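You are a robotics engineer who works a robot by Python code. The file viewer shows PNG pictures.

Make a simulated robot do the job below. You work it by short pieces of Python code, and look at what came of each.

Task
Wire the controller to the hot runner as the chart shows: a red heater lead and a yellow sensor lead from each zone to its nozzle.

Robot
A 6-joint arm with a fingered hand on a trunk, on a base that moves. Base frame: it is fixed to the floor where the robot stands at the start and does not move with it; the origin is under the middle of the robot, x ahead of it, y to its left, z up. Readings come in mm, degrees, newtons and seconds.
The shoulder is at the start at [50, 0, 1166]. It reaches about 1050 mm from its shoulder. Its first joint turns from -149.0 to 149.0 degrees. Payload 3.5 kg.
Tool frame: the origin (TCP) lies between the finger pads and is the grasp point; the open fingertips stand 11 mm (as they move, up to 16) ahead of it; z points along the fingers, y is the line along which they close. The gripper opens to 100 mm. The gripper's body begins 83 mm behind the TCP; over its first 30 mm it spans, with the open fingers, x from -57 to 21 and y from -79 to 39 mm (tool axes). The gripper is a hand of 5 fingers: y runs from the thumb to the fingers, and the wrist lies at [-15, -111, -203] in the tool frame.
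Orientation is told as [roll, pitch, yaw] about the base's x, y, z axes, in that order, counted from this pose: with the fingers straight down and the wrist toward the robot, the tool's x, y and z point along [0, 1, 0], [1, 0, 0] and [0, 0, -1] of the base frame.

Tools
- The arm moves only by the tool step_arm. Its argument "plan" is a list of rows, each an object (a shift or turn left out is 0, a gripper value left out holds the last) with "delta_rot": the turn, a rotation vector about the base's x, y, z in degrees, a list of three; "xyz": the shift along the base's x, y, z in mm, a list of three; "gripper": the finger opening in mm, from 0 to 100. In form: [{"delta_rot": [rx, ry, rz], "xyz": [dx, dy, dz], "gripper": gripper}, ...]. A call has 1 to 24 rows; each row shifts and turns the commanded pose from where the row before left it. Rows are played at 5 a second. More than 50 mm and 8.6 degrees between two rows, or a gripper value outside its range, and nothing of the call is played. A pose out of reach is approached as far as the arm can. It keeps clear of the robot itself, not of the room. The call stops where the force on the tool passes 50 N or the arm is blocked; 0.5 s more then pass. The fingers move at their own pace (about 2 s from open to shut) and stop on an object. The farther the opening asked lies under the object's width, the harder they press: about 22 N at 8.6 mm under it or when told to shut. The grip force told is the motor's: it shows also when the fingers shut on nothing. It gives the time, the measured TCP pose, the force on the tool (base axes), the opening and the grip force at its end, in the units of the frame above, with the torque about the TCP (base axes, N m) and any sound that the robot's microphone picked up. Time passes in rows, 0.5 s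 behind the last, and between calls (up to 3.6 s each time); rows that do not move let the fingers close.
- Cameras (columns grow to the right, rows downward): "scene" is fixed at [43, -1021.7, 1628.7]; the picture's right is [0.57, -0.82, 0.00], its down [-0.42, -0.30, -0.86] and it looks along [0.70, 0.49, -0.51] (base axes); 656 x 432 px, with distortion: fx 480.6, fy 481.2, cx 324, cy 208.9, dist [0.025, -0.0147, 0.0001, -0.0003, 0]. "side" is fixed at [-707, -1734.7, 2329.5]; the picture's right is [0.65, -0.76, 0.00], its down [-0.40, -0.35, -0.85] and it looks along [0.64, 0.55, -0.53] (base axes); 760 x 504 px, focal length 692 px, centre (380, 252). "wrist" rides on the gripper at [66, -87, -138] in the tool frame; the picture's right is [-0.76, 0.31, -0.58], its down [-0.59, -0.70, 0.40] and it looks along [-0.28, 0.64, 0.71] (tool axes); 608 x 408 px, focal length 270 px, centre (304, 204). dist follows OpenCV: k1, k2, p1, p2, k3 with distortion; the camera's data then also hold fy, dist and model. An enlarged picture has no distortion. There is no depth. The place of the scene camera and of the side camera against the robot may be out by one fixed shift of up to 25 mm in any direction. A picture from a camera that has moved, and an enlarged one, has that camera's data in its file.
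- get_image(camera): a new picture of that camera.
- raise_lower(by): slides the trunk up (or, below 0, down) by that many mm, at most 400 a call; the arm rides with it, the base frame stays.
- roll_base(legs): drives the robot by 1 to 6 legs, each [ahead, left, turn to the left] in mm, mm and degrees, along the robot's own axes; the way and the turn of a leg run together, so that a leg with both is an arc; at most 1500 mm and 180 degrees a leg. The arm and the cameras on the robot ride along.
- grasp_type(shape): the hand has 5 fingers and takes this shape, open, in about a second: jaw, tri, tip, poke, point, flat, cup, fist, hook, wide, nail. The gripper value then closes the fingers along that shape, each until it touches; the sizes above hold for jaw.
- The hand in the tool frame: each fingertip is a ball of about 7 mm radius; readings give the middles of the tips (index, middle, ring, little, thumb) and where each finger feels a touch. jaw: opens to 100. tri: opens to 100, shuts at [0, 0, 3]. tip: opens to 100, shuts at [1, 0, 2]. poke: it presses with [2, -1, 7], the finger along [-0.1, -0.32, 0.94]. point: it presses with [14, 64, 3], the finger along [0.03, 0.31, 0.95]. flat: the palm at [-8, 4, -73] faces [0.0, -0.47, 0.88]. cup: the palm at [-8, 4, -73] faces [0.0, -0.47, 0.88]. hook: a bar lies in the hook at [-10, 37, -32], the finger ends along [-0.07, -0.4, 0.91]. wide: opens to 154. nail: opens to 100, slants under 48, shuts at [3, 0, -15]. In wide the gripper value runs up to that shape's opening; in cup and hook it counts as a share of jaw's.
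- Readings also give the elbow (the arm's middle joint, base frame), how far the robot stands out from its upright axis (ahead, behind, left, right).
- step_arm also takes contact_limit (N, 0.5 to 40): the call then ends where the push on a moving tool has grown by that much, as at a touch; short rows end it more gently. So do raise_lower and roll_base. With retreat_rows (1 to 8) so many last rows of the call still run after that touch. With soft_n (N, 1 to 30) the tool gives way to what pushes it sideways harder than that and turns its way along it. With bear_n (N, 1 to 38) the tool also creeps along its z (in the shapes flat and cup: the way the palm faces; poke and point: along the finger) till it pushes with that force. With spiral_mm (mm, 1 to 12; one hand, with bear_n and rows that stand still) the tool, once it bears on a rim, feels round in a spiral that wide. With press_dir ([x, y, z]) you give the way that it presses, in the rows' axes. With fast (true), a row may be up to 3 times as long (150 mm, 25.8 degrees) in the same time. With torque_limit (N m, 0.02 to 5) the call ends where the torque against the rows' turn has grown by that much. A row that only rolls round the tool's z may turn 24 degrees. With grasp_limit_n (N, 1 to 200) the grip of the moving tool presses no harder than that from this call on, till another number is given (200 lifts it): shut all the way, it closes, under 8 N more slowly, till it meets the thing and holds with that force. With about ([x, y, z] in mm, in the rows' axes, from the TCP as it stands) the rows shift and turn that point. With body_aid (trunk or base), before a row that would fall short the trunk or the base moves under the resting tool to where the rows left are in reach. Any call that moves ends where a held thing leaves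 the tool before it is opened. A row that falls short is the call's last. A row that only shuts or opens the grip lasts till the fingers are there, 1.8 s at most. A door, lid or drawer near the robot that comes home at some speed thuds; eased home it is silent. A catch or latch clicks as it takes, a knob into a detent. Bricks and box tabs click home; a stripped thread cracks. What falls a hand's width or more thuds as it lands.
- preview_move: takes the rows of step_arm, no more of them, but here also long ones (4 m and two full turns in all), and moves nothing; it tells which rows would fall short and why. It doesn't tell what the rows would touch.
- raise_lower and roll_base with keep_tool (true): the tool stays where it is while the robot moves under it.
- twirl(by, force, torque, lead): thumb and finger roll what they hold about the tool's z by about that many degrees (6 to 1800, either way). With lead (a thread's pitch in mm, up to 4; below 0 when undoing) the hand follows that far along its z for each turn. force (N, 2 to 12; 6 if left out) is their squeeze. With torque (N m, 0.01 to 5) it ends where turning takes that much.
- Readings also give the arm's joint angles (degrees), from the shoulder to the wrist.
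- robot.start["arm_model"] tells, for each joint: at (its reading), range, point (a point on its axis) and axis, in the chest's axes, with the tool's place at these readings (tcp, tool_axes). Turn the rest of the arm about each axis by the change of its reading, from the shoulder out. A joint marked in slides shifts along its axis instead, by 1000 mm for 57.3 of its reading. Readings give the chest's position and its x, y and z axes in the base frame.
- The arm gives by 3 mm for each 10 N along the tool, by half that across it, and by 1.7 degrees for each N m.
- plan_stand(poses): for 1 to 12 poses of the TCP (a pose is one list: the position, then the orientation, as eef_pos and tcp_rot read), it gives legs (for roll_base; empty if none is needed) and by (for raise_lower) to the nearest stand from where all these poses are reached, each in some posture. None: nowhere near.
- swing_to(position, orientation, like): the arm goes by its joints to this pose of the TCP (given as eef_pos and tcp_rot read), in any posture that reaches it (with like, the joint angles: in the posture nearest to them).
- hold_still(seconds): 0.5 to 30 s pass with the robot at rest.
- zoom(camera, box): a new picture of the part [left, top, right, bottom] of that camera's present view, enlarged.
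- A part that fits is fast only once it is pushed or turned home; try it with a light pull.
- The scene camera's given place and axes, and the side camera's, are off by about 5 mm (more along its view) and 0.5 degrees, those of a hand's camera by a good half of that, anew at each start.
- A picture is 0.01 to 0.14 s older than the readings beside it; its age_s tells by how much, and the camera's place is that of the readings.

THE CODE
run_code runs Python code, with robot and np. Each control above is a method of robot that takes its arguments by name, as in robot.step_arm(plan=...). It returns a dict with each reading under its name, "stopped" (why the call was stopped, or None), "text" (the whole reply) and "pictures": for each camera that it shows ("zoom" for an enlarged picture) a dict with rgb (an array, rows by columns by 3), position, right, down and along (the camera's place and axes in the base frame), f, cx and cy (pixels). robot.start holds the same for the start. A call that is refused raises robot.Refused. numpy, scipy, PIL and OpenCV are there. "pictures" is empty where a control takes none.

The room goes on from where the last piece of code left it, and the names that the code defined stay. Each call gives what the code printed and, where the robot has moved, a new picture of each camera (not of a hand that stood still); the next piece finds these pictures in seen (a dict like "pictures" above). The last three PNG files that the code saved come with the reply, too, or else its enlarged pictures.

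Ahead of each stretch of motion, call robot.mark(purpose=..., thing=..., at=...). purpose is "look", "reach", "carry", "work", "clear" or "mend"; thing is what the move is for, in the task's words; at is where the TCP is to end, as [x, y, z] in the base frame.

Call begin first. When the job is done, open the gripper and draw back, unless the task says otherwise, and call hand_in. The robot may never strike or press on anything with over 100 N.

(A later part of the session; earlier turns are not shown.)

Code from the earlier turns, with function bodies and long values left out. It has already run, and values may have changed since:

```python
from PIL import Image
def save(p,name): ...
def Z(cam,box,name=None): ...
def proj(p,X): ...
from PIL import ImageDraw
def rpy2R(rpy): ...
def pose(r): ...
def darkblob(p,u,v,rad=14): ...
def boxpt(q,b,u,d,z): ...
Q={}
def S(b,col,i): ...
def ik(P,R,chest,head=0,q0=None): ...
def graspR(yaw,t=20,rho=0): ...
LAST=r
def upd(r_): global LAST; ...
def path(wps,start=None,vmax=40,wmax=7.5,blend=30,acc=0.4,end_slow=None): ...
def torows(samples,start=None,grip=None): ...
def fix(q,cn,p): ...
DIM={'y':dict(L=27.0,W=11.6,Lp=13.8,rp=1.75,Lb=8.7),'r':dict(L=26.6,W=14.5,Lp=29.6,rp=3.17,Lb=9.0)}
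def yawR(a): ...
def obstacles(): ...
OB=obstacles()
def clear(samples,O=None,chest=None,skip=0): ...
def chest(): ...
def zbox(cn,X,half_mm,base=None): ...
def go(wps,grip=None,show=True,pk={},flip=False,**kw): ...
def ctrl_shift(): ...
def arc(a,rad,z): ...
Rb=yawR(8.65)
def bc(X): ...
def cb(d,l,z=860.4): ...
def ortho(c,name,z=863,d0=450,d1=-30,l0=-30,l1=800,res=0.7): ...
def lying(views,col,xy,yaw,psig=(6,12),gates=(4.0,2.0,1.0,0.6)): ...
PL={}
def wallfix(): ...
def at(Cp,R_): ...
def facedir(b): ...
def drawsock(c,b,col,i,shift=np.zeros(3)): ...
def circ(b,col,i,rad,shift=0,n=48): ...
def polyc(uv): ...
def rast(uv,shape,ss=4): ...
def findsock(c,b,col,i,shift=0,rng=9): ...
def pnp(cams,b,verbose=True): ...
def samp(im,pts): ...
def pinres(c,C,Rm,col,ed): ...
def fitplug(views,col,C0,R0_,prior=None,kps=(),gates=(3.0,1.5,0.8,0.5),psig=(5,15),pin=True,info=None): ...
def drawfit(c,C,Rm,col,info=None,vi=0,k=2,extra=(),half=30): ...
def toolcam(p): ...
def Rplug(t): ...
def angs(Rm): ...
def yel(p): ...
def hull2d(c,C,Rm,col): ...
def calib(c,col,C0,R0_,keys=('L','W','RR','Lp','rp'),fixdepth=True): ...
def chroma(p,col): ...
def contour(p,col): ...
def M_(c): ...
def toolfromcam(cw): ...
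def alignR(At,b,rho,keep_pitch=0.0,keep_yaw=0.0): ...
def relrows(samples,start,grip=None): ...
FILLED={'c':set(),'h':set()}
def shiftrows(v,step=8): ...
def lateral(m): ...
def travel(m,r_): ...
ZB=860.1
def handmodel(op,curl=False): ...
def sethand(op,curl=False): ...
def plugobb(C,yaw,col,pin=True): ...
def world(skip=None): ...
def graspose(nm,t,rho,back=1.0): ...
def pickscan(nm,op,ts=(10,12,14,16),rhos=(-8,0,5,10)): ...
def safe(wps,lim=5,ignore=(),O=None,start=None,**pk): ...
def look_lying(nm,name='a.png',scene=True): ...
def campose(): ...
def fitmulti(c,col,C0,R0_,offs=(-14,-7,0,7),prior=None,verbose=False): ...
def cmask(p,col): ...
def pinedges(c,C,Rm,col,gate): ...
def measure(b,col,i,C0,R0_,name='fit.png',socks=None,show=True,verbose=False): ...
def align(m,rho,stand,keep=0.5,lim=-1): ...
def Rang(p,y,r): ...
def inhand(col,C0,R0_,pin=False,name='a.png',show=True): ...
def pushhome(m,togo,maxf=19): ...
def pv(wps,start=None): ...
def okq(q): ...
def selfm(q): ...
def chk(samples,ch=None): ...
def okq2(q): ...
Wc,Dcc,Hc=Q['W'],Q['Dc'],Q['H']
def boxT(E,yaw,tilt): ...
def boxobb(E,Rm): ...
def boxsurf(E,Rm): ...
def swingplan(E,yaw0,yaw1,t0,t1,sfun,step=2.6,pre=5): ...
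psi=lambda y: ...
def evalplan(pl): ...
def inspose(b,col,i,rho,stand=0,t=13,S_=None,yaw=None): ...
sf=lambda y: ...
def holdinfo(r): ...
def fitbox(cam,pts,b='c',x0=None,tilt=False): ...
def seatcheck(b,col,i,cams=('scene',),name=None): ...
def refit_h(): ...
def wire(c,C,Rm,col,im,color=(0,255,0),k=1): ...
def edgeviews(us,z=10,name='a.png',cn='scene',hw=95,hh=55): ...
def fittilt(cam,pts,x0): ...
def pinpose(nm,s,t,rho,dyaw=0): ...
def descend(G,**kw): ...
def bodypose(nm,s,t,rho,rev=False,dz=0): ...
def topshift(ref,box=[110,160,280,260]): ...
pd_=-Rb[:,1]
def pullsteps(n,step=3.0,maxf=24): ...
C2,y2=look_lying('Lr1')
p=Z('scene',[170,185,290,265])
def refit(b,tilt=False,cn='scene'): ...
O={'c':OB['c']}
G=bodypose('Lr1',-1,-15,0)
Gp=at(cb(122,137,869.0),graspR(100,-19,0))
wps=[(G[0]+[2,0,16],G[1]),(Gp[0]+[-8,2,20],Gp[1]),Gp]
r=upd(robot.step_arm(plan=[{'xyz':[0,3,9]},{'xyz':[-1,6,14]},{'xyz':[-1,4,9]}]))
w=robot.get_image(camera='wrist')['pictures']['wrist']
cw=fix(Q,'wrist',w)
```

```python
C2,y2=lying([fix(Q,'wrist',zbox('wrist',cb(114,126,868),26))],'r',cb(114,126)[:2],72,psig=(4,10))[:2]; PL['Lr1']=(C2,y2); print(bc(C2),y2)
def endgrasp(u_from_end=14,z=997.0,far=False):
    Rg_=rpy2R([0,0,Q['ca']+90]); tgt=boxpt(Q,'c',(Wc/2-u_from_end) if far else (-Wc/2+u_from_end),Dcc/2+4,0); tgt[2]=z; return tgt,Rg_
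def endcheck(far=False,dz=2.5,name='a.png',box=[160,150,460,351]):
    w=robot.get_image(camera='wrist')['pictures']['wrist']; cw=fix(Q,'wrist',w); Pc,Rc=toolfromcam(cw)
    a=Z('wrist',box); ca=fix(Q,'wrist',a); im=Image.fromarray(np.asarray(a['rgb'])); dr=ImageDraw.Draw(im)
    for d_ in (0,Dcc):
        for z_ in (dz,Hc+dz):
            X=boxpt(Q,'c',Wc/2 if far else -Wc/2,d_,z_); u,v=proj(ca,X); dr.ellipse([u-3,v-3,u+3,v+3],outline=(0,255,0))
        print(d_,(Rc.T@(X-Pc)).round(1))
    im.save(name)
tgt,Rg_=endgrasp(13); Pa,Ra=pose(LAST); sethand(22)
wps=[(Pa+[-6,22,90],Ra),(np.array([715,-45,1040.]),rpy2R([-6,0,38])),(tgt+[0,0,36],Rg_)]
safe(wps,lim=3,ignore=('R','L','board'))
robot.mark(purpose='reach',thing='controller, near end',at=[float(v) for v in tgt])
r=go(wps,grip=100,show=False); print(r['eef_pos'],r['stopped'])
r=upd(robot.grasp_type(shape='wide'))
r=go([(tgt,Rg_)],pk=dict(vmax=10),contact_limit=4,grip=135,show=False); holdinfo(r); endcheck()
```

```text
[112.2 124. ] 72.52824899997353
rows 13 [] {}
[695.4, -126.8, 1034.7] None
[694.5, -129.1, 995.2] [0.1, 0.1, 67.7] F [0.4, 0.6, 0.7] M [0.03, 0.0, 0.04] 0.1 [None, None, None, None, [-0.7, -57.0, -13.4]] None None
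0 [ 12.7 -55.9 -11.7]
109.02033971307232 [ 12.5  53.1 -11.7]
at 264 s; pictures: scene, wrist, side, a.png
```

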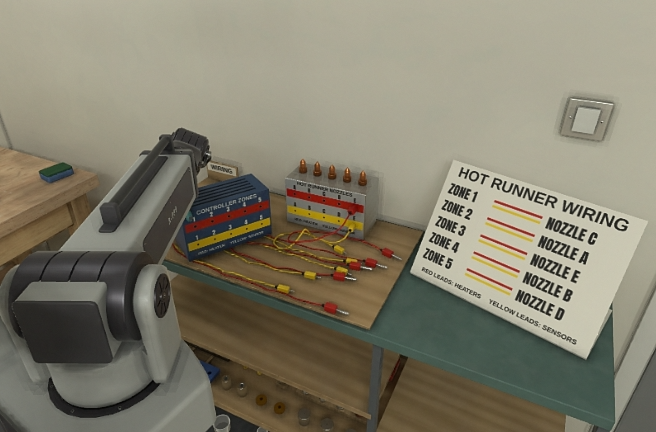

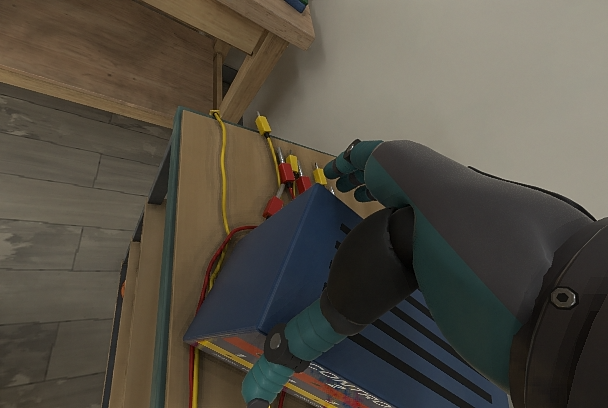

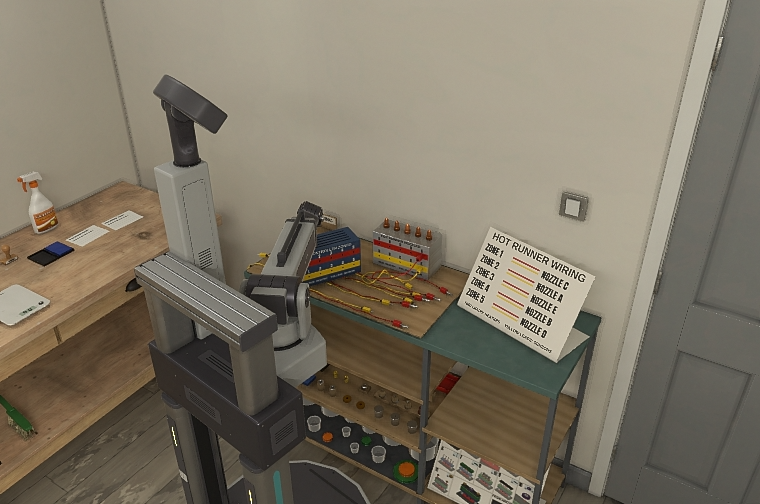

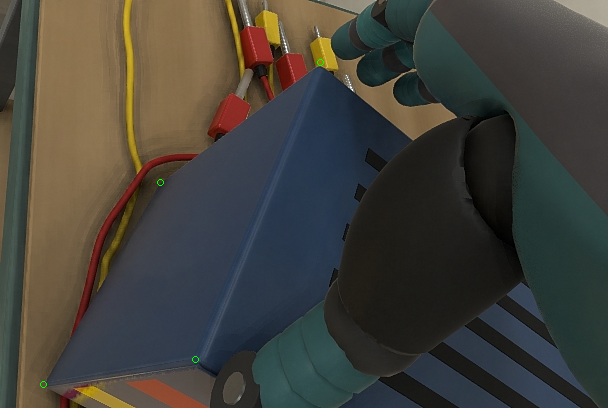

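```python
Uc=yawR(Q['ca'])[:,0]; Dc_=yawR(Q['ca'])[:,1]
r=upd(robot.step_arm(plan=[{'xyz':[float(v) for v in Uc*1.0+Dc_*2+[0,0,1]],'gripper':120},{'gripper':60},{},{}],grasp_limit_n=200)); holdinfo(r)
assert r['grasp_force']>19
Ph,Rh=pose(LAST); E1=boxpt(Q,'c',Wc/2,Dcc/2,0); Eb,Rbx=boxT(E1,Q['ca'],0); relP=Rbx.T@(Ph-Eb); relR=Rbx.T@Rh
BF=E1+Dc_*Dcc/2*0.92; ya0=Q['ca']
def handat(dyaw,t): 
    E=BF+yawR(dyaw)@(E1-BF); Eb,Rm=boxT(E,ya0+dyaw,t); return (Eb+Rm@relP,Rm@relR)
sm=[handat(0,t) for t in (0.8,1.8,3,4.2,5.2)]+[handat(-0.5,5.8),handat(-1.5,6),handat(-3,6),handat(-4.5,6),handat(-6,6),handat(-7.3,6),handat(-8,6)]
robot.mark(purpose='carry',thing='controller: lift its near end and swing it onto the rest plug',at=[float(v) for v in handat(-24,3)[0]])
rows=[{'xyz':[float(v) for v in Uc*0.8+[0,0,2.4]]}]*3+torows(sm,start=(Ph,Rh))
r=upd(robot.step_arm(plan=rows)); holdinfo(r); print(sm[-1][0]); cur=sm[-1]
Z('scene',[165,195,285,275],'a.png'); Z('wrist',[140,100,380,400],'b.png');
```

```text
[696.2, -126.8, 997.9] [0.0, 0.2, 68.1] F [1.9, 4.5, 2.2] M [0.06, 0.15, 0.36] 22.5 [[6.6, 49.2, -9.1], [-10.3, 49.1, 3.8], [-28.2, 49.2, -9.9], None, [0.6, -60.8, -8.8]] None None
[721.0, -106.9, 1026.2] [6.2, 0.0, 60.0] F [0.7, -2.9, -24.2] M [0.23, 0.04, 0.18] 21.9 [[6.1, 52.5, -5.6], [-11.8, 53.0, 0.8], [-28.6, 52.9, -4.9], None, [0.5, -56.9, -5.0]] None None
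[ 718.1 -103.9 1020.6]
at 270 s; pictures: scene, wrist, side, a.png, b.png
```

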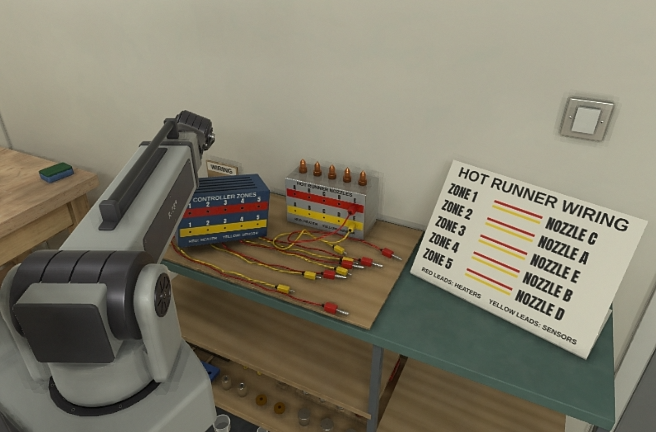

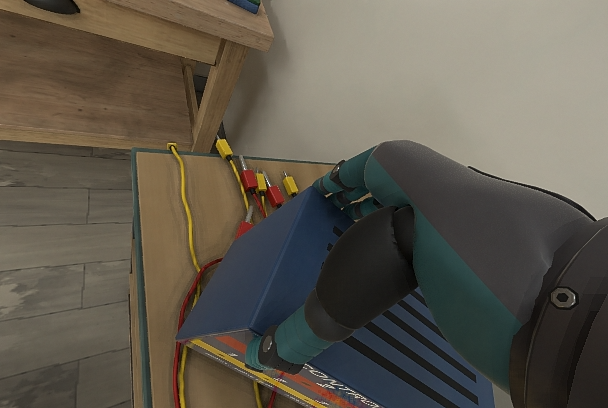

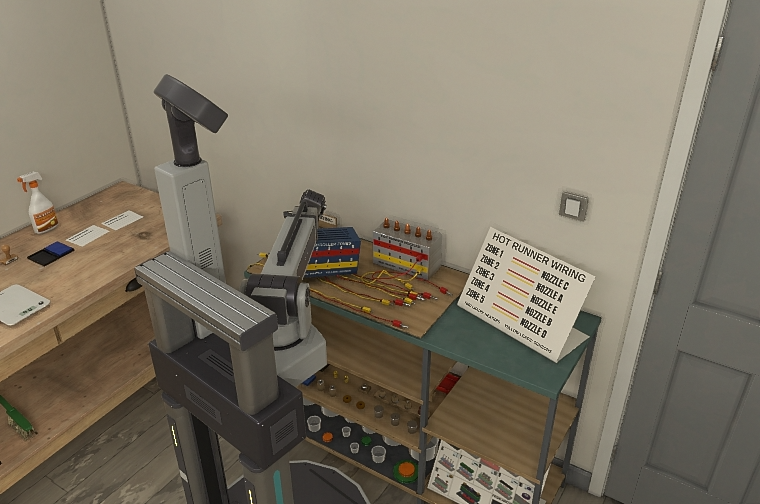

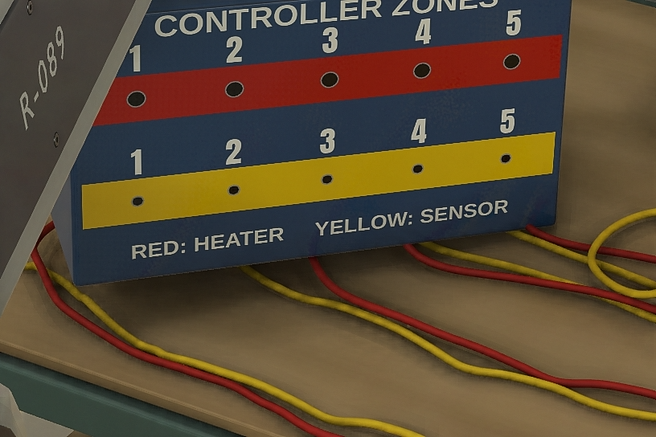

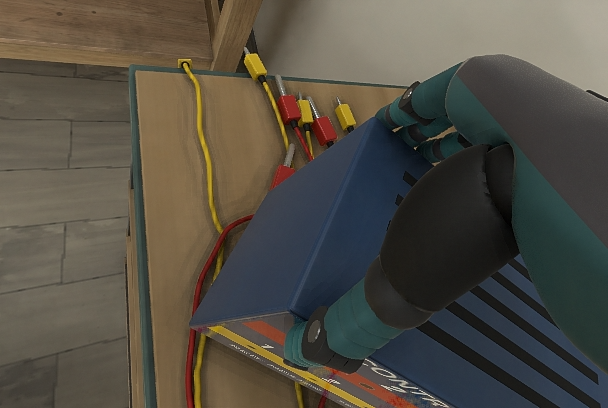

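```python
def bias(hp,dyaw,b): return (hp[0]+yawR(ya0+dyaw)[:,0]*b,hp[1])
seq=[(-8.4,1.5),(-9.5,3),(-11,3.5),(-13,3.5),(-15,3.5),(-17,3.5),(-19,3.5),(-21,3.5),(-22.7,3.5),(-24,3.5),(-24.6,3.5)]
sm=[bias(handat(d_,6),d_,b_) for d_,b_ in seq]
r=upd(robot.step_arm(plan=torows(sm,start=cur))); holdinfo(r); cur=sm[-1]
def boxnow(x0):
    Eb,Rm=boxT([x0[0],x0[1],x0[4]],x0[2],x0[3]); c_=fix(Q,'scene',zbox('scene',Eb+Rm@[-Wc/2,-Dcc/2,60],95)); pts={}
    for k in 'ry':
        for i in range(5):
            X=Eb+Rm@np.array([-Wc/2+(i-2)*Q['s'],-Dcc/2,Q['z'+k]])
            try: pts[(k,i)]=darkblob(c_,*proj(c_,X))[:2]
            except Exception: pass
    x,e=fittilt(c_,pts,x0); print('box',x.round(1),'err',round(e,2),len(pts)); return x,c_
Ee=BF+yawR(-24.6)@(E1-BF); x,c_=boxnow([Ee[0],Ee[1],ya0-24.6,7,860.5]); save(c_,'a.png'); print('planned',Ee)
Eb,Rm=boxT([x[0],x[1],860],x[2],0); print('rest plug in box frame (from far edge, from middle)',(Rm.T@(PL['Lr1'][0]-Eb)).round(1))
Z('wrist',[140,100,380,400],'b.png');
```

```text
[749.3, -52.7, 1027.4] [6.2, -0.5, 43.7] F [-4.3, 0.6, -20.3] M [0.14, -0.08, 0.2] 21.9 [[6.6, 53.8, -5.8], [-10.3, 53.1, -0.5], [-27.4, 51.8, -5.3], None, [2.8, -57.1, -5.5]] None None
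box [ 880.6 -205.1  -47.6    7.9  860. ] err 0.18 10
planned [ 884.3 -205.2  859.7]
rest plug in box frame (from far edge, from middle) [-226.5   14.8    8.5]
at 272 s; pictures: scene, wrist, side, a.png, b.png
```

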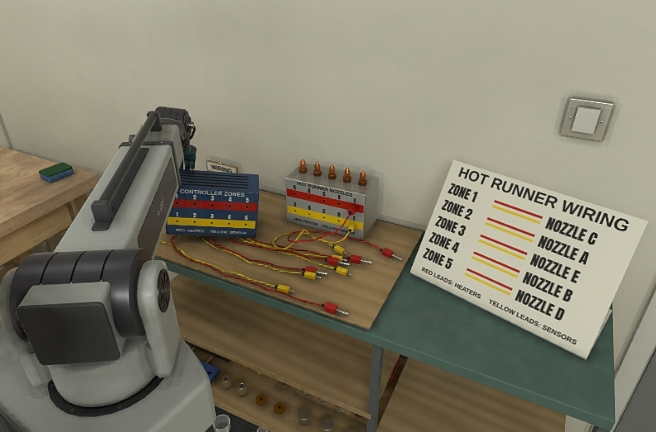

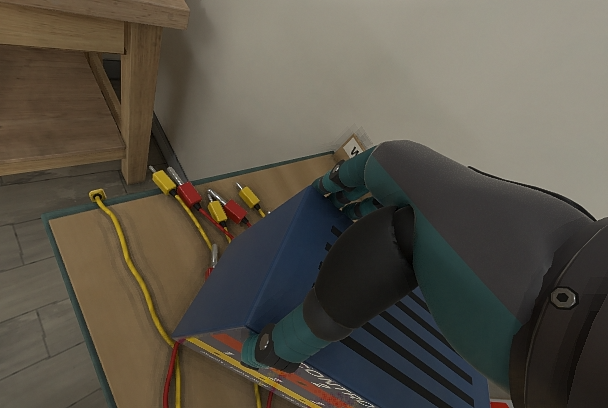

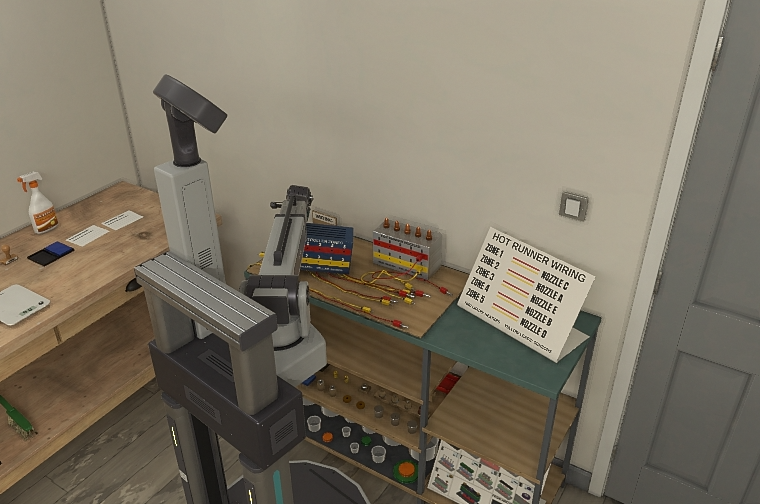

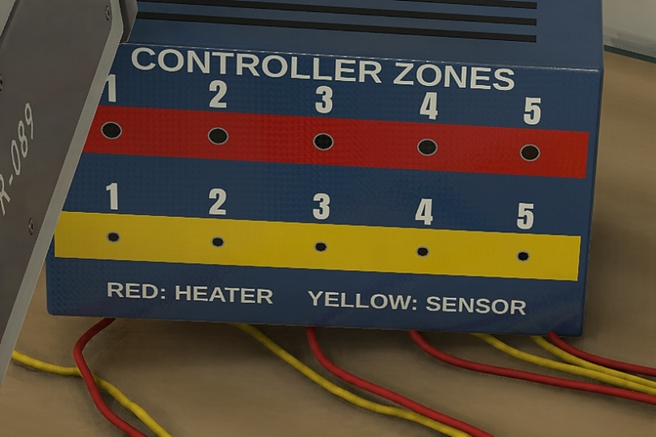

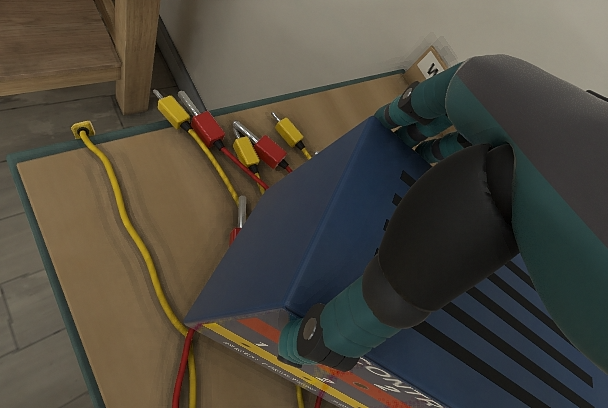

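```python
sm=[bias(handat(-24.6,t),-24.6,b_) for t,b_ in((5.2,3.5),(4.2,3.5),(3.2,3.5),(2.5,3.2),(2.0,3))]
rows=torows(sm,start=cur)+[{'xyz':[float(v) for v in -yawR(-47)[:,0]*1.3+[0,0,-2]]}]*5
r=upd(robot.step_arm(plan=rows,contact_limit=18)); holdinfo(r)
x,c_=boxnow([x[0],x[1],x[2],4,860.5]); save(c_,'a.png')
```

```text
[743.5, -43.8, 1013.6] [2.3, 0.3, 43.7] F [0.8, -0.1, -11.6] M [0.0, 0.08, 0.25] 22.1 [[7.0, 53.8, -6.6], [-11.2, 53.2, 0.7], [-28.1, 53.0, -5.2], None, [2.9, -55.5, -3.8]] stopped in row 9: the force on the tool changed by as much as was asked; the commanded pose now lies on the row's line, as far along as the tool got None
box [ 881.6 -204.4  -47.6    4.1  861.1] err 0.7 10
at 275 s; pictures: scene, wrist, side, a.png
```

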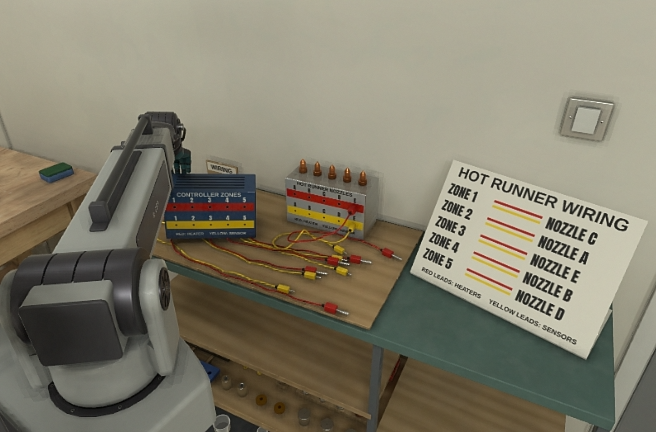

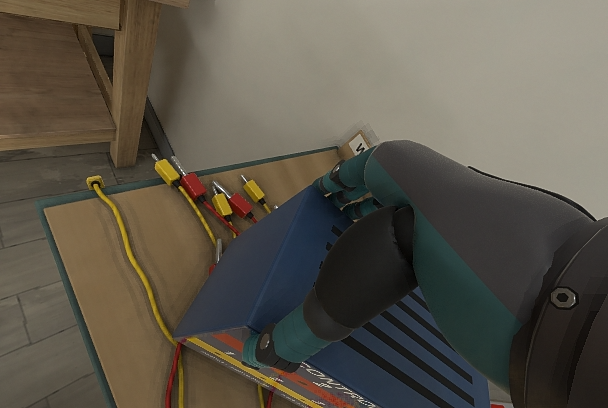

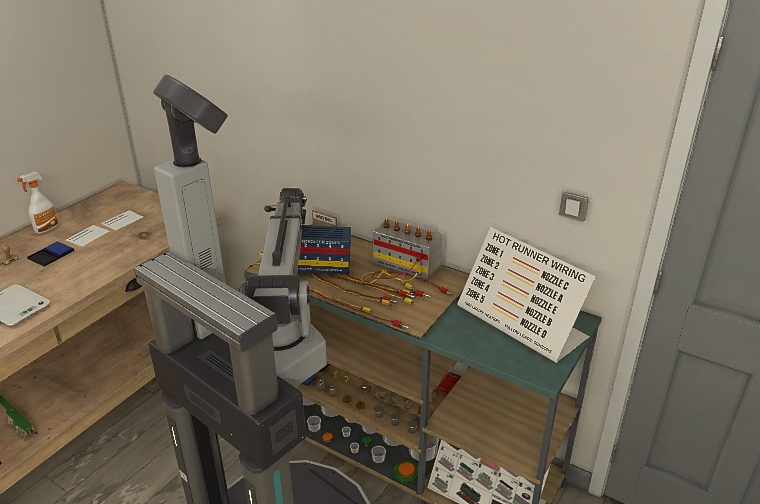

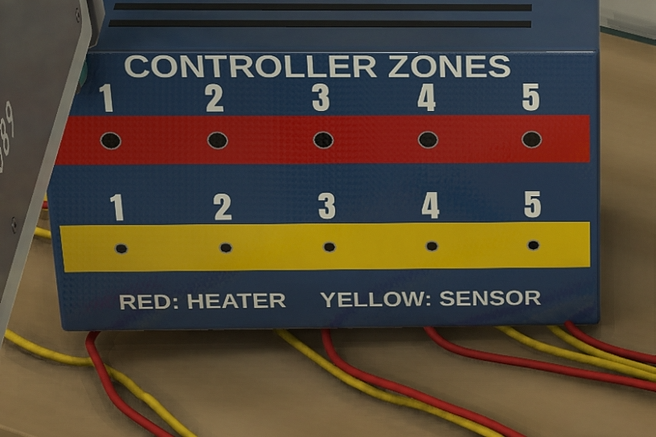

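```python
r=upd(robot.step_arm(plan=[{'xyz':[0,0,-1.8]}]*2)); holdinfo(r)
assert r['force'][2]>-7
robot.mark(purpose='clear',thing='controller',at=[765,-70,1060])
r=upd(robot.step_arm(plan=[{'gripper':125},{},{},{'xyz':[0,0,12]},{'xyz':[6,-8,22]},{'xyz':[12,-16,16]}])); print(r['eef_pos'],r['force'],r['stopped'],r.get('heard'))
r=upd(robot.grasp_type(shape='nail'))
x,c_=boxnow([x[0],x[1],x[2],4,860.5]); XB=x.copy()
OB['c']=boxobb(*boxT([x[0],x[1],x[4]],x[2],x[3]))
p=Z('scene',[225,215,405,335],'a.png'); cR=fix(Q,'scene',p)
ortho(cR,'b.png',z=866,d0=330,d1=-20,l0=250,l1=760,res=0.5);
```

```text
[742.4, -45.4, 1013.0] [2.1, 0.3, 43.8] F [1.8, 2.5, -1.8] M [-0.01, 0.12, 0.29] 22.0 [[7.3, 53.4, -6.4], [-9.8, 53.3, 0.0], [-26.7, 52.8, -5.1], None, [2.8, -56.2, -4.5]] None None
[759.6, -69.4, 1057.9] [-0.6, 0.7, -0.7] None None
box [ 881.7 -204.3  -47.5    4.1  861.2] err 0.69 10
at 280 s; pictures: scene, wrist, side, a.png, b.png
```

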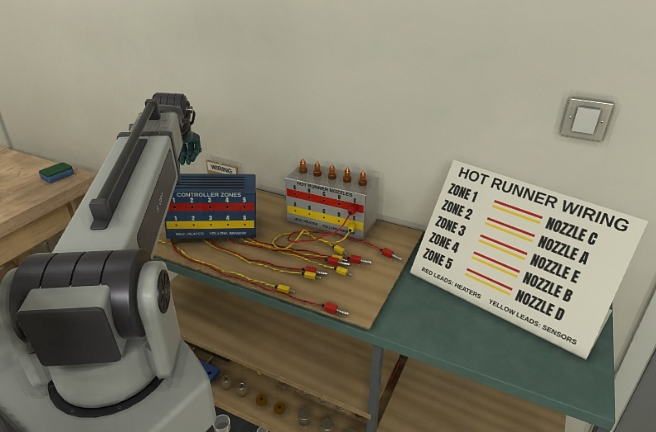

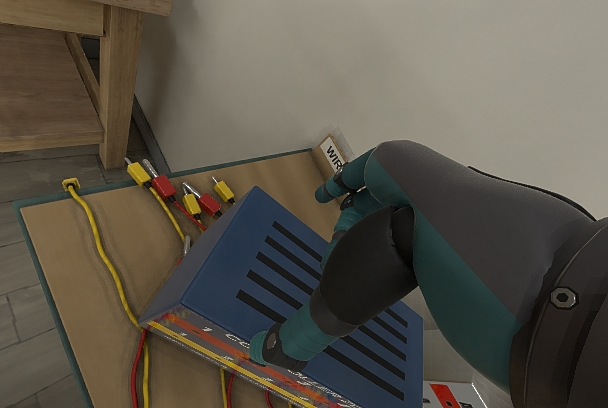

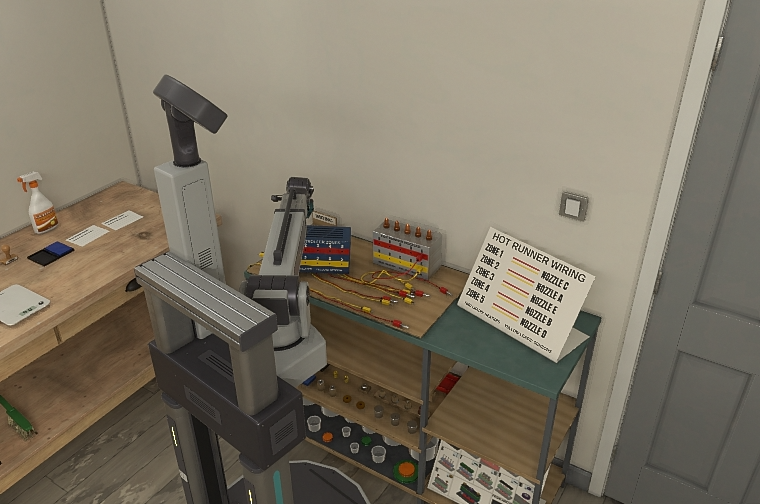

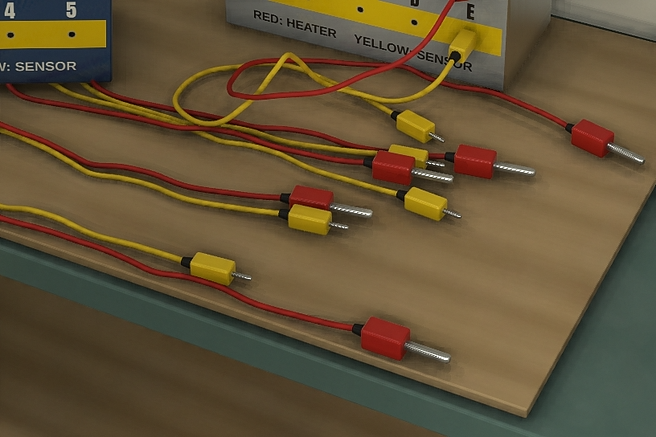

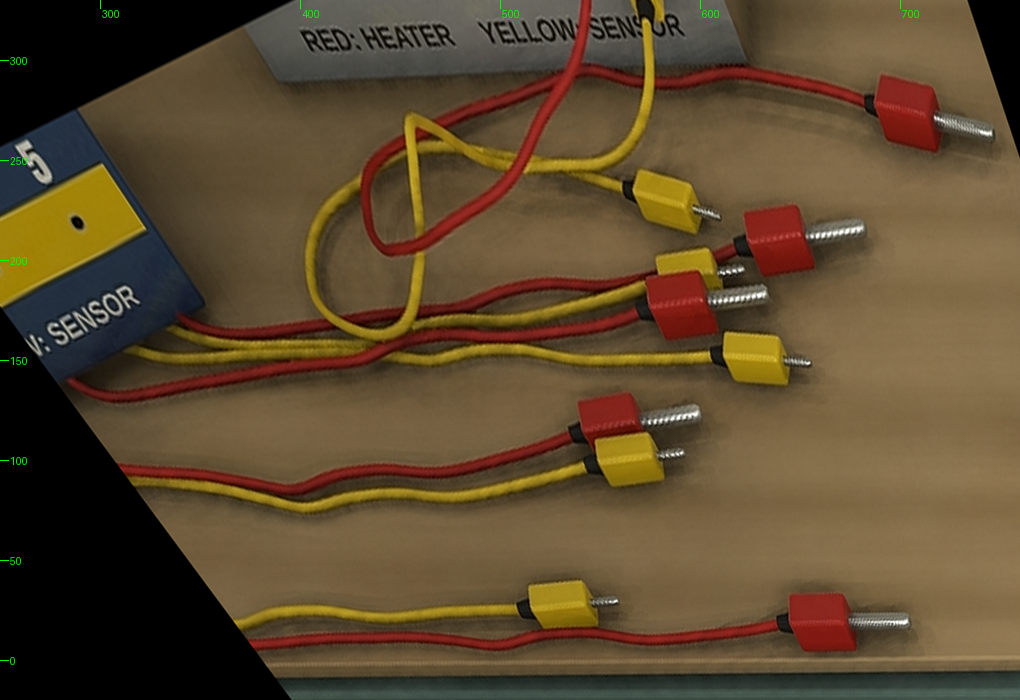

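```python
def fitR(est,name='a.png',box=[275,225,395,305]):
    for nm,(d_,l_,yw) in est.items():
        X=cb(d_,l_,867); v1=fix(Q,'scene',zbox('scene',X,20)); C,y2,n=lying([v1],nm[1],X[:2],yw,psig=(3,8),gates=(3,2,1.2,0.8)); PL[nm]=(C,y2); print(nm,C.round(1),bc(C).round(),round(y2,1),n)
    c_=fix(Q,'scene',Z('scene',box)); im=Image.fromarray(np.asarray(c_['rgb'])).resize((1312,874),Image.LANCZOS)
    for nm in est: wire(c_,PL[nm][0],yawR(PL[nm][1]),nm[1],im,k=2)
    im.save(name)
fitR({'Rr1':(18,661,-81),'Ry2':(99,566,-73),'Rr2':(116,556,-70),'Ry3':(149,628,-88),'Rr3':(175,592,-72),'Ry4':(190,595,-72),'Rr4':(207,640,-70)})
PL.pop('Lr1',None)
def pairpose(a,b,t=2,rho=0):
    (Ca,ya),(Cb,yb)=PL[a],PL[b]; yw=(ya+yb)/2; n_=yawR(yw)[:,1]; sa=np.sign((Ca-Cb)@n_)
    X=((Ca+n_*sa*DIM[a[1]]['W']/2)+(Cb-n_*sa*DIM[b[1]]['W']/2))/2; X[2]=ZB+7.2+abs(np.sin(np.radians(rho)))*24
    print('pair width',abs((Ca-Cb)@n_)+DIM[a[1]]['W']/2+DIM[b[1]]['W']/2,'offset',(Ca-Cb)@yawR(yw)[:,0])
    R_=graspR(yw+180,t,rho); return X-R_@np.array([2.9,0,-13.5]),R_
G=pairpose('Rr2','Ry2'); sethand(39); O=world(); print({k:v for k,v in clear([G],O).items() if v[0]<12}); print(ik(*G,*chest()).round(1))
```

```text
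Rr1 [ 725.1 -574.8  868.1] [ 16. 663.] -80.2 [(210, 37)]
Ry2 [ 792.1 -466.4  866.6] [ 99. 566.] -73.4 [(184, 24)]
Rr2 [ 805.9 -457.5  868.1] [114. 559.] -71.6 [(111, 37)]
Ry3 [ 851.6 -521.3  866.6] [150. 629.] -86.2 [(173, 23)]
Rr3 [ 871.1 -481.5  868.1] [175. 592.] -72.9 [(171, 34)]
Ry4 [ 886.9 -482.2  866.6] [190. 595.] -71.6 [(80, 6)]
Rr4 [ 910.1 -524.6  868.1] [207. 641.] -72.5 [(189, 37)]
pair width 30.221209850829638 offset -4.341632075987132
{'board': (1.5, 0, 3), 'Ry2': (4.3, 0, 5), 'Ry2p': (9.6, 0, 5), 'Rr2': (3.1, 0, 5), 'Rr2p': (8.2, 0, 5)}
[ -0.4  70.3   0.   -0.6  20.  -36.6 -29.1]
at 280 s; pictures: a.png
```

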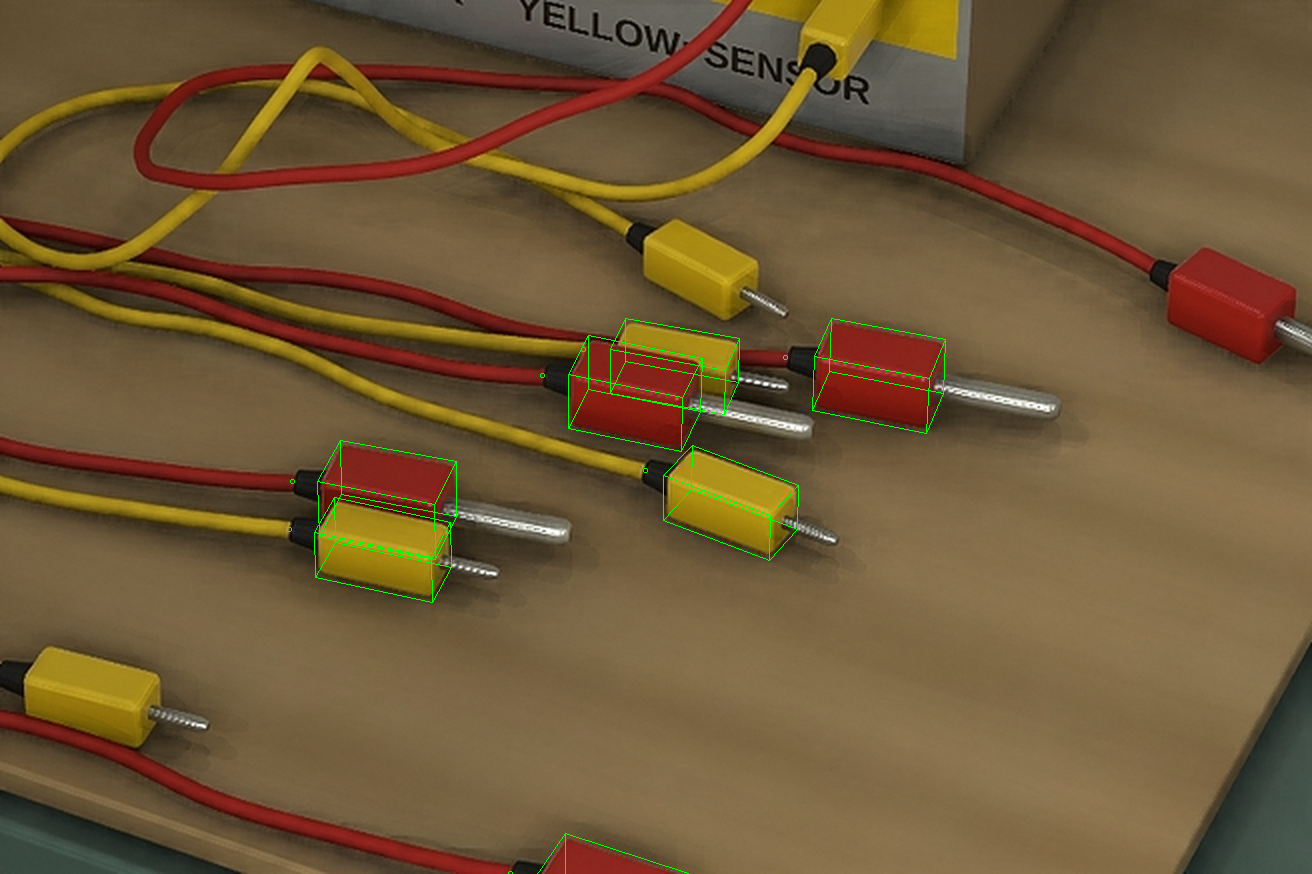

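```python
robot.mark(purpose='reach',thing='red and yellow lead 2, right plugs (to draw the cords loose)',at=[float(v) for v in G[0]])
r=upd(robot.roll_base(legs=[[-55,180,0]],keep_tool=True)); print(r['stopped'],r['eef_pos'],r['chest position'])
wps=[(np.array([800,-260,1050.]),rpy2R([2,0,28])),(G[0]+[0,22,105],G[1]),(G[0]+[0,0,25],G[1])]
sethand(60); safe(wps,lim=5,ignore=('R','L','board'))
r=go(wps,grip=39)
for nm in('Rr2','Ry2'):
    C2,y2=look_lying(nm,name='a.png' if nm=='Rr2' else 'b.png'); PL[nm]=(C2,y2)
```

```text
None [761.1, -64.8, 1058.9] [156.3, -335.2, 1214.0]
rows 14 [] {}
stopped: None | t: 288.5 | eef_pos: [800.5, -465.9, 877.9] | tcp_rot: [2.2, 0.2, 17.8] | force: [0.7, 1.0, -0.6] | moment: [-0.04, -0.01, 0.0] | grip_width: 39.3 | grasp_force: 0.0 | fingertips: [[2.3, 27.1, -14.0], [-8.0, -11.5, -32.9], [-23.4, -16.1, -40.6], [-33.1, -15.7, -48.7], [2.2, -26.4, -14.1]] | joint angles: [20.1, 75.7, 0.0, 3.7, 30.6, -50.3, -51.6] | joints allow a turn about the tool's z of: [190.0, -130.0]
Rr2 was [ 805.9 -457.5] -71.6 now [ 806.3 -457.5] -71.3 [(401, 22)] 12.4
Ry2 was [ 792.1 -466.4] -73.4 now [ 792.7 -466.2] -73.5 [(359, 15)] 27.1
at 289 s; pictures: scene, wrist, side, a.png, b.png
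```

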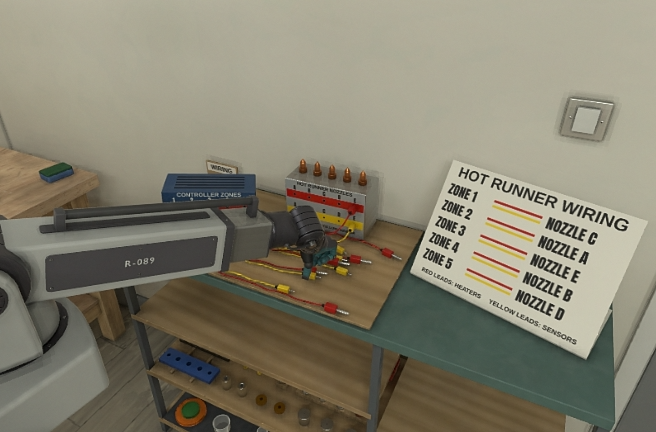

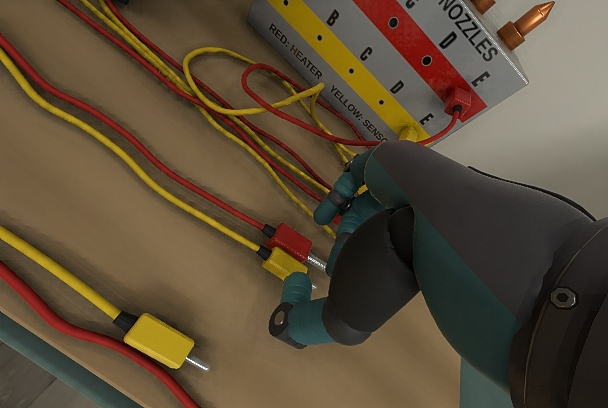

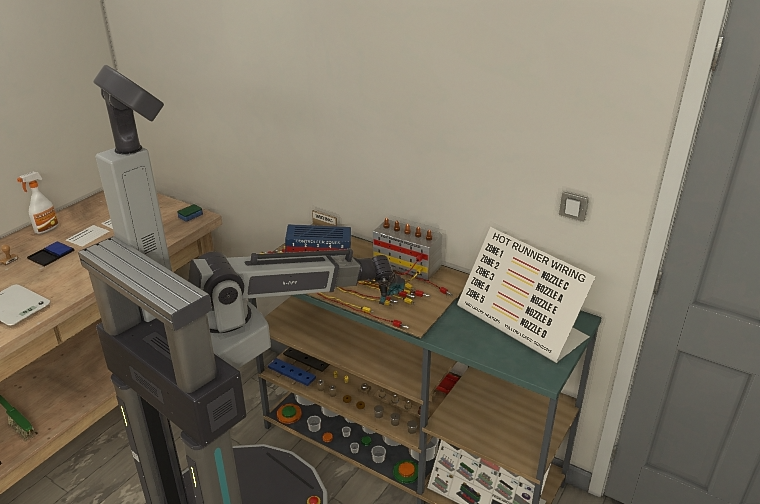

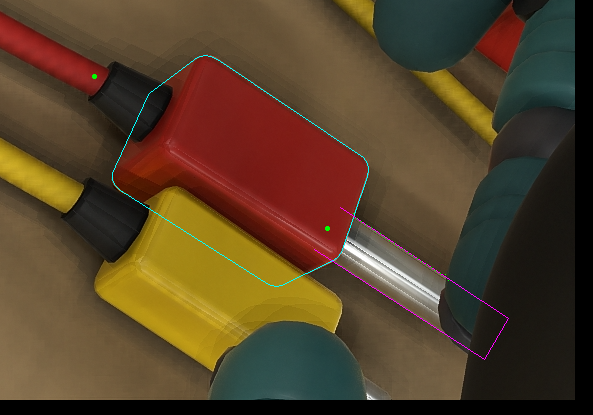

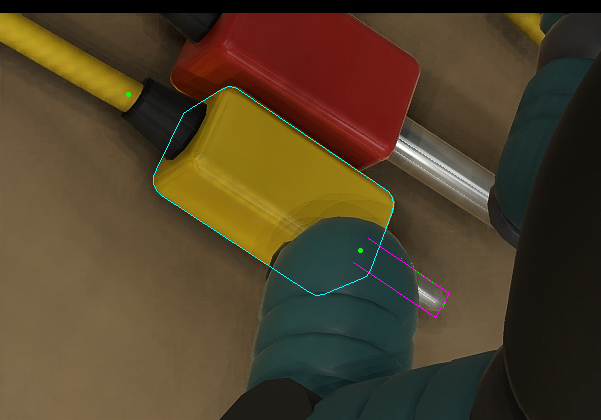

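```python
G=pairpose('Rr2','Ry2'); G=(G[0]+Rb[:,1]*1.5,G[1]); r=descend(G,contact_limit=4)
r=upd(robot.step_arm(plan=[{'gripper':10}],grasp_limit_n=18)); holdinfo(r); print(r['grip_width'])
assert r['grip_width']>19
Q['cx'],Q['cy']=(boxT([XB[0],XB[1],860],XB[2],0)[0]+yawR(XB[2])@[-Wc/2,-Dcc/2,0])[:2]; Q['ca']=XB[2]
ref_top=Z('scene',[110,160,280,260]); Ps=np.array(r['eef_pos'])
robot.mark(purpose='mend',thing='red heater lead 2: draw its cord loose from under the controller',at=[float(v) for v in Ps+pd_*65])
r=upd(robot.step_arm(plan=[{'xyz':[float(v) for v in pd_*3+[0,0,2.5]]}]+shiftrows(pd_*62,5),contact_limit=11)); holdinfo(r); print('moved',(np.array(r['eef_pos'])-Ps)@pd_,topshift(ref_top))
```

```text
pair width 30.02286187943685 offset -4.128673280208961
down [799.8, -461.3, 853.7] [1.0, 0.1, 0.4] [[5.0, 27.1, -5.1], None, None, None, None] None
[799.8, -461.0, 853.0] [2.1, 0.2, 17.7] F [0.9, -0.7, 1.4] M [-0.02, 0.0, 0.03] 17.7 [[3.4, 13.8, -13.7], None, None, None, [1.9, -15.0, -9.5]] None None
21.9
[803.4, -484.5, 855.6] [1.8, 0.0, 17.6] F [-1.4, 5.7, -0.2] M [-0.01, -0.01, 0.02] 17.3 [[3.2, 14.3, -14.2], None, None, None, [2.9, -15.0, -10.6]] stopped in row 8: the force on the tool changed by as much as was asked; the commanded pose now lies on the row's line, as far along as the tool got None
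moved 23.774132794466183 [(1, 1, 0.94), (1, 0, 0.95)]
at 298 s; pictures: scene, wrist, side, 696_zoom.png, 698_zoom.png
```

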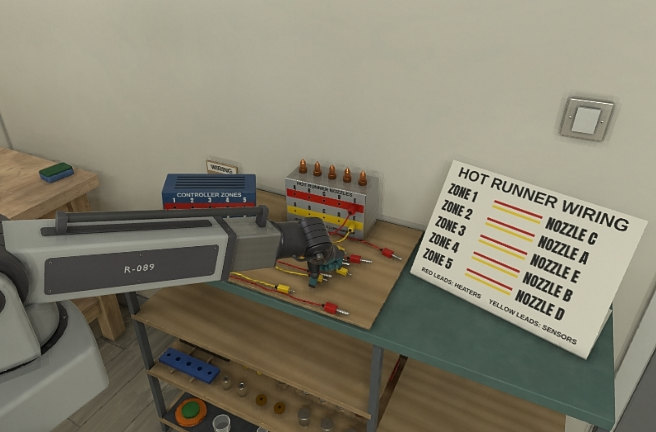

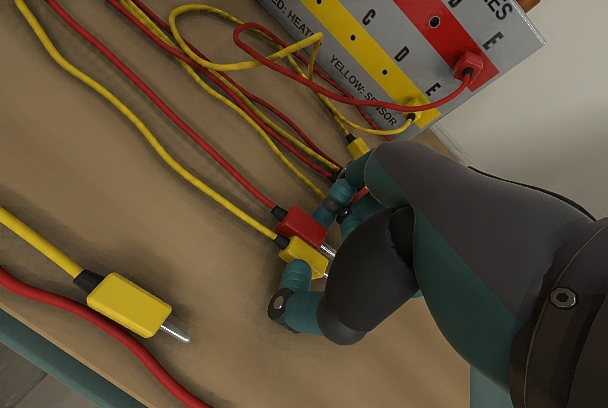

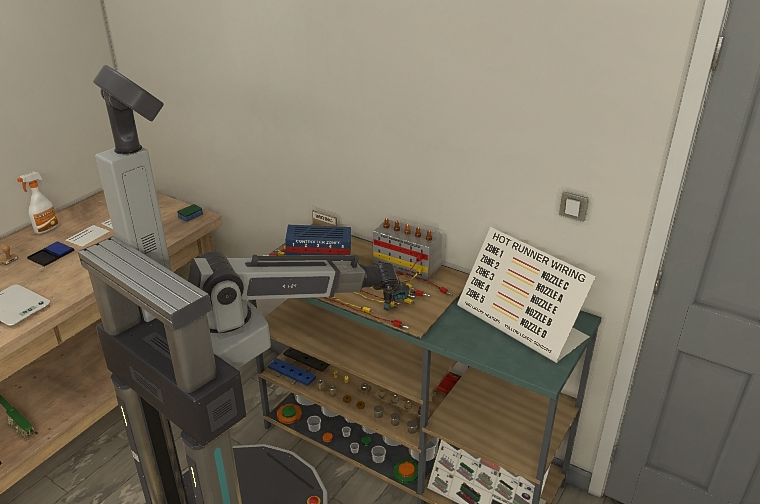

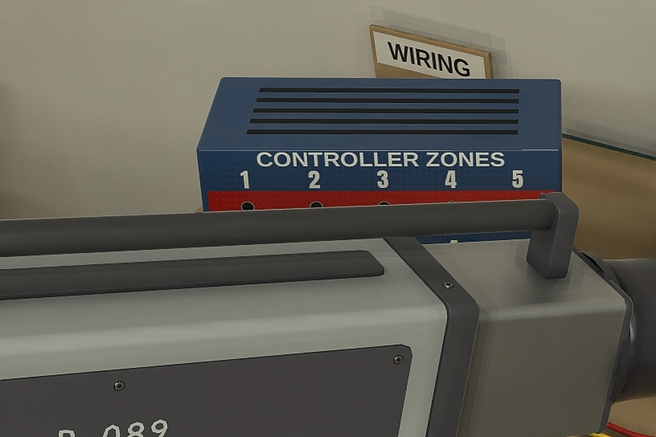

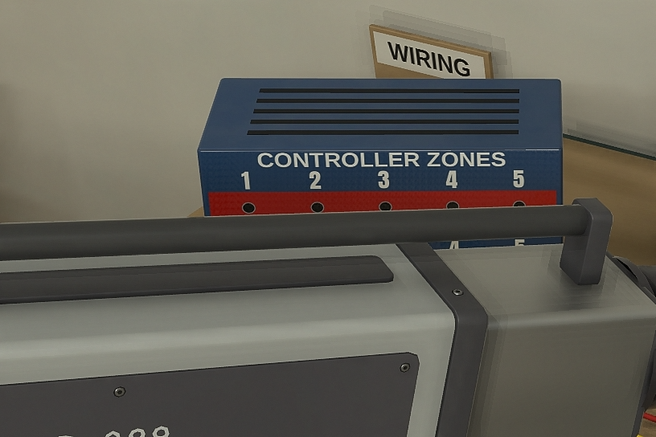

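```python
w=robot.get_image(camera='wrist')['pictures']['wrist']; cw=fix(Q,'wrist',w)
o=ortho(cw,'a.png',z=869,d0=260,d1=20,l0=300,l1=640,res=0.4).astype(int)
red=(o[...,0]>1.9*o[...,1])&(o[...,0]>70); ls=[];ds=[]
for j in range(0,o.shape[1],10):
    l_=300+j*0.4; rows_=np.where(red[:,j])[0]; d_=260-rows_*0.4; d_=d_[(d_>95)&(d_<135)]
    if len(d_)>6 and l_<545: ls.append(l_); ds.append(d_.mean())
print(np.round(ls),np.round(ds,1))
Eb,Rm=boxT([XB[0],XB[1],860],XB[2],0)
for l_ in(150,175,200,225,250): 
    d_=np.polyval(np.polyfit(ls[:12],ds[:12],1),l_); v=Rm.T@(cb(d_,l_)-Eb); print(l_,round(d_),'u',round(v[0]+Wc/2),'behind face',round(v[1]+Dcc/2))
Z('side',[255,215,395,305],'b.png');
```

```text
[392. 396. 400. 404. 408. 412. 416. 420. 424. 428. 432. 436. 440. 444. 448. 452. 456. 460. 464. 468. 472. 476. 480. 484. 488. 492. 496. 500. 504. 508. 512.
 516. 520. 524. 528. 532. 536. 540. 544.] [112.2 111.6 110.8 110.8 110.8 110.8 111.2 111.4 111.6 111.6 111.4 111.2 111.  111.  111.  110.8 110.6 110.2 110.  109.6 109.4 109.2 109.  109.  109.  108.8
 109.  109.  108.8 108.8 108.8 108.6 108.4 108.4 108.2 108.2 108.4 108.6 108.8]
150 112 u -86 behind face 53
175 111 u -66 behind face 39
200 111 u -45 behind face 25
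225 111 u -24 behind face 11
250 111 u -3 behind face -2
at 302 s; pictures: a.png, b.png
```

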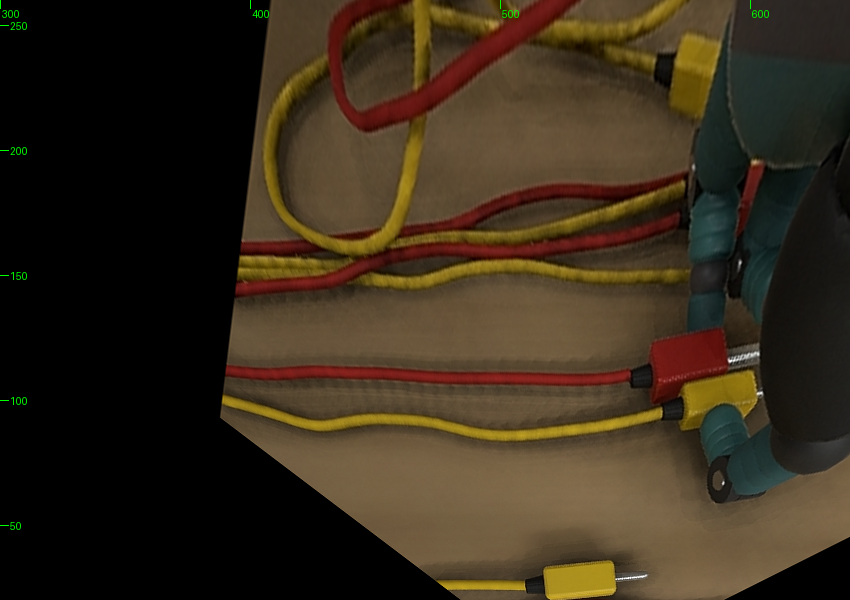

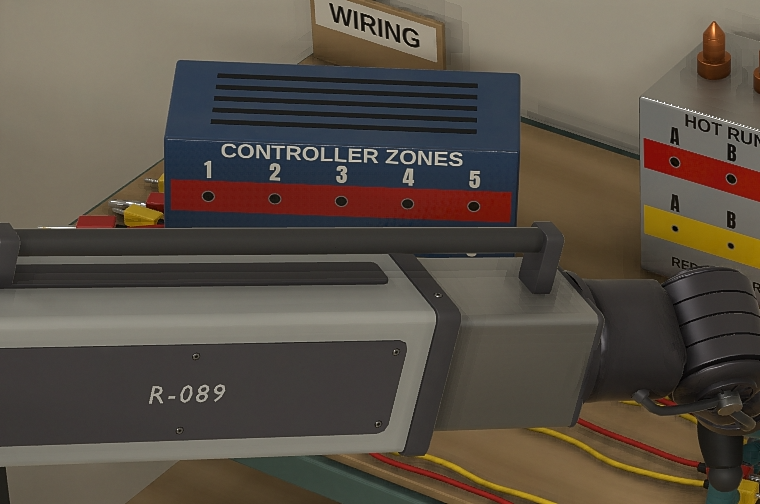

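```python
robot.mark(purpose='clear',thing='red and yellow lead 2, right plugs',at=[795,-460,905])
r=upd(robot.step_arm(plan=[{'xyz':[float(v) for v in -pd_*4+[0,0,-1]]},{'xyz':[float(v) for v in -pd_*4+[0,0,-1]]},{'gripper':36},{'xyz':[0,0,12]},{'xyz':[-6,10,25]},{'xyz':[-8,16,16]}])); print(r['eef_pos'],r['force'],r['stopped'])
r=upd(robot.grasp_type(shape='point')); print(r['fingertips'],r['grip_width'])
TIP=np.array(r['fingertips'][0]); Rpt=rpy2R([0,0,Q['ca']+90])
Xt=boxpt(Q,'c',8,-30,40); G=(Xt-Rpt@TIP,Rpt); print(G[0],bc(G[0]),ik(*G,*chest()).round(1))
for u_,dd_,z_ in((8,-8,15),(60,-8,15),(110,-8,12)): print(ik(boxpt(Q,'c',u_,dd_,z_)-Rpt@TIP,Rpt,*chest()).round(1))
Z('side',[370,240,470,320],'a.png');
```

```text
[788.6, -451.3, 906.7] [0.7, 0.3, 0.2] None
[[14.0, 63.3, -4.3], [-10.6, -18.2, -38.4], [-24.0, -20.9, -42.7], [-35.8, -16.7, -47.3], [18.5, 32.7, -25.1]] 0.1
[ 707.1 -232.6  895.4] [ 50.1 321.7] [ -2.8  74.8   0.   -2.   30.6 -49.  -54.8]
[ -4.6  72.4   0.   -0.7  30.8 -46.  -54.4]
[  0.3  73.6   0.    1.2  32.5 -49.5 -59. ]
[  4.4  74.3   0.    3.1  33.7 -52.3 -62.7]
at 307 s; pictures: scene, wrist, side, a.png
```

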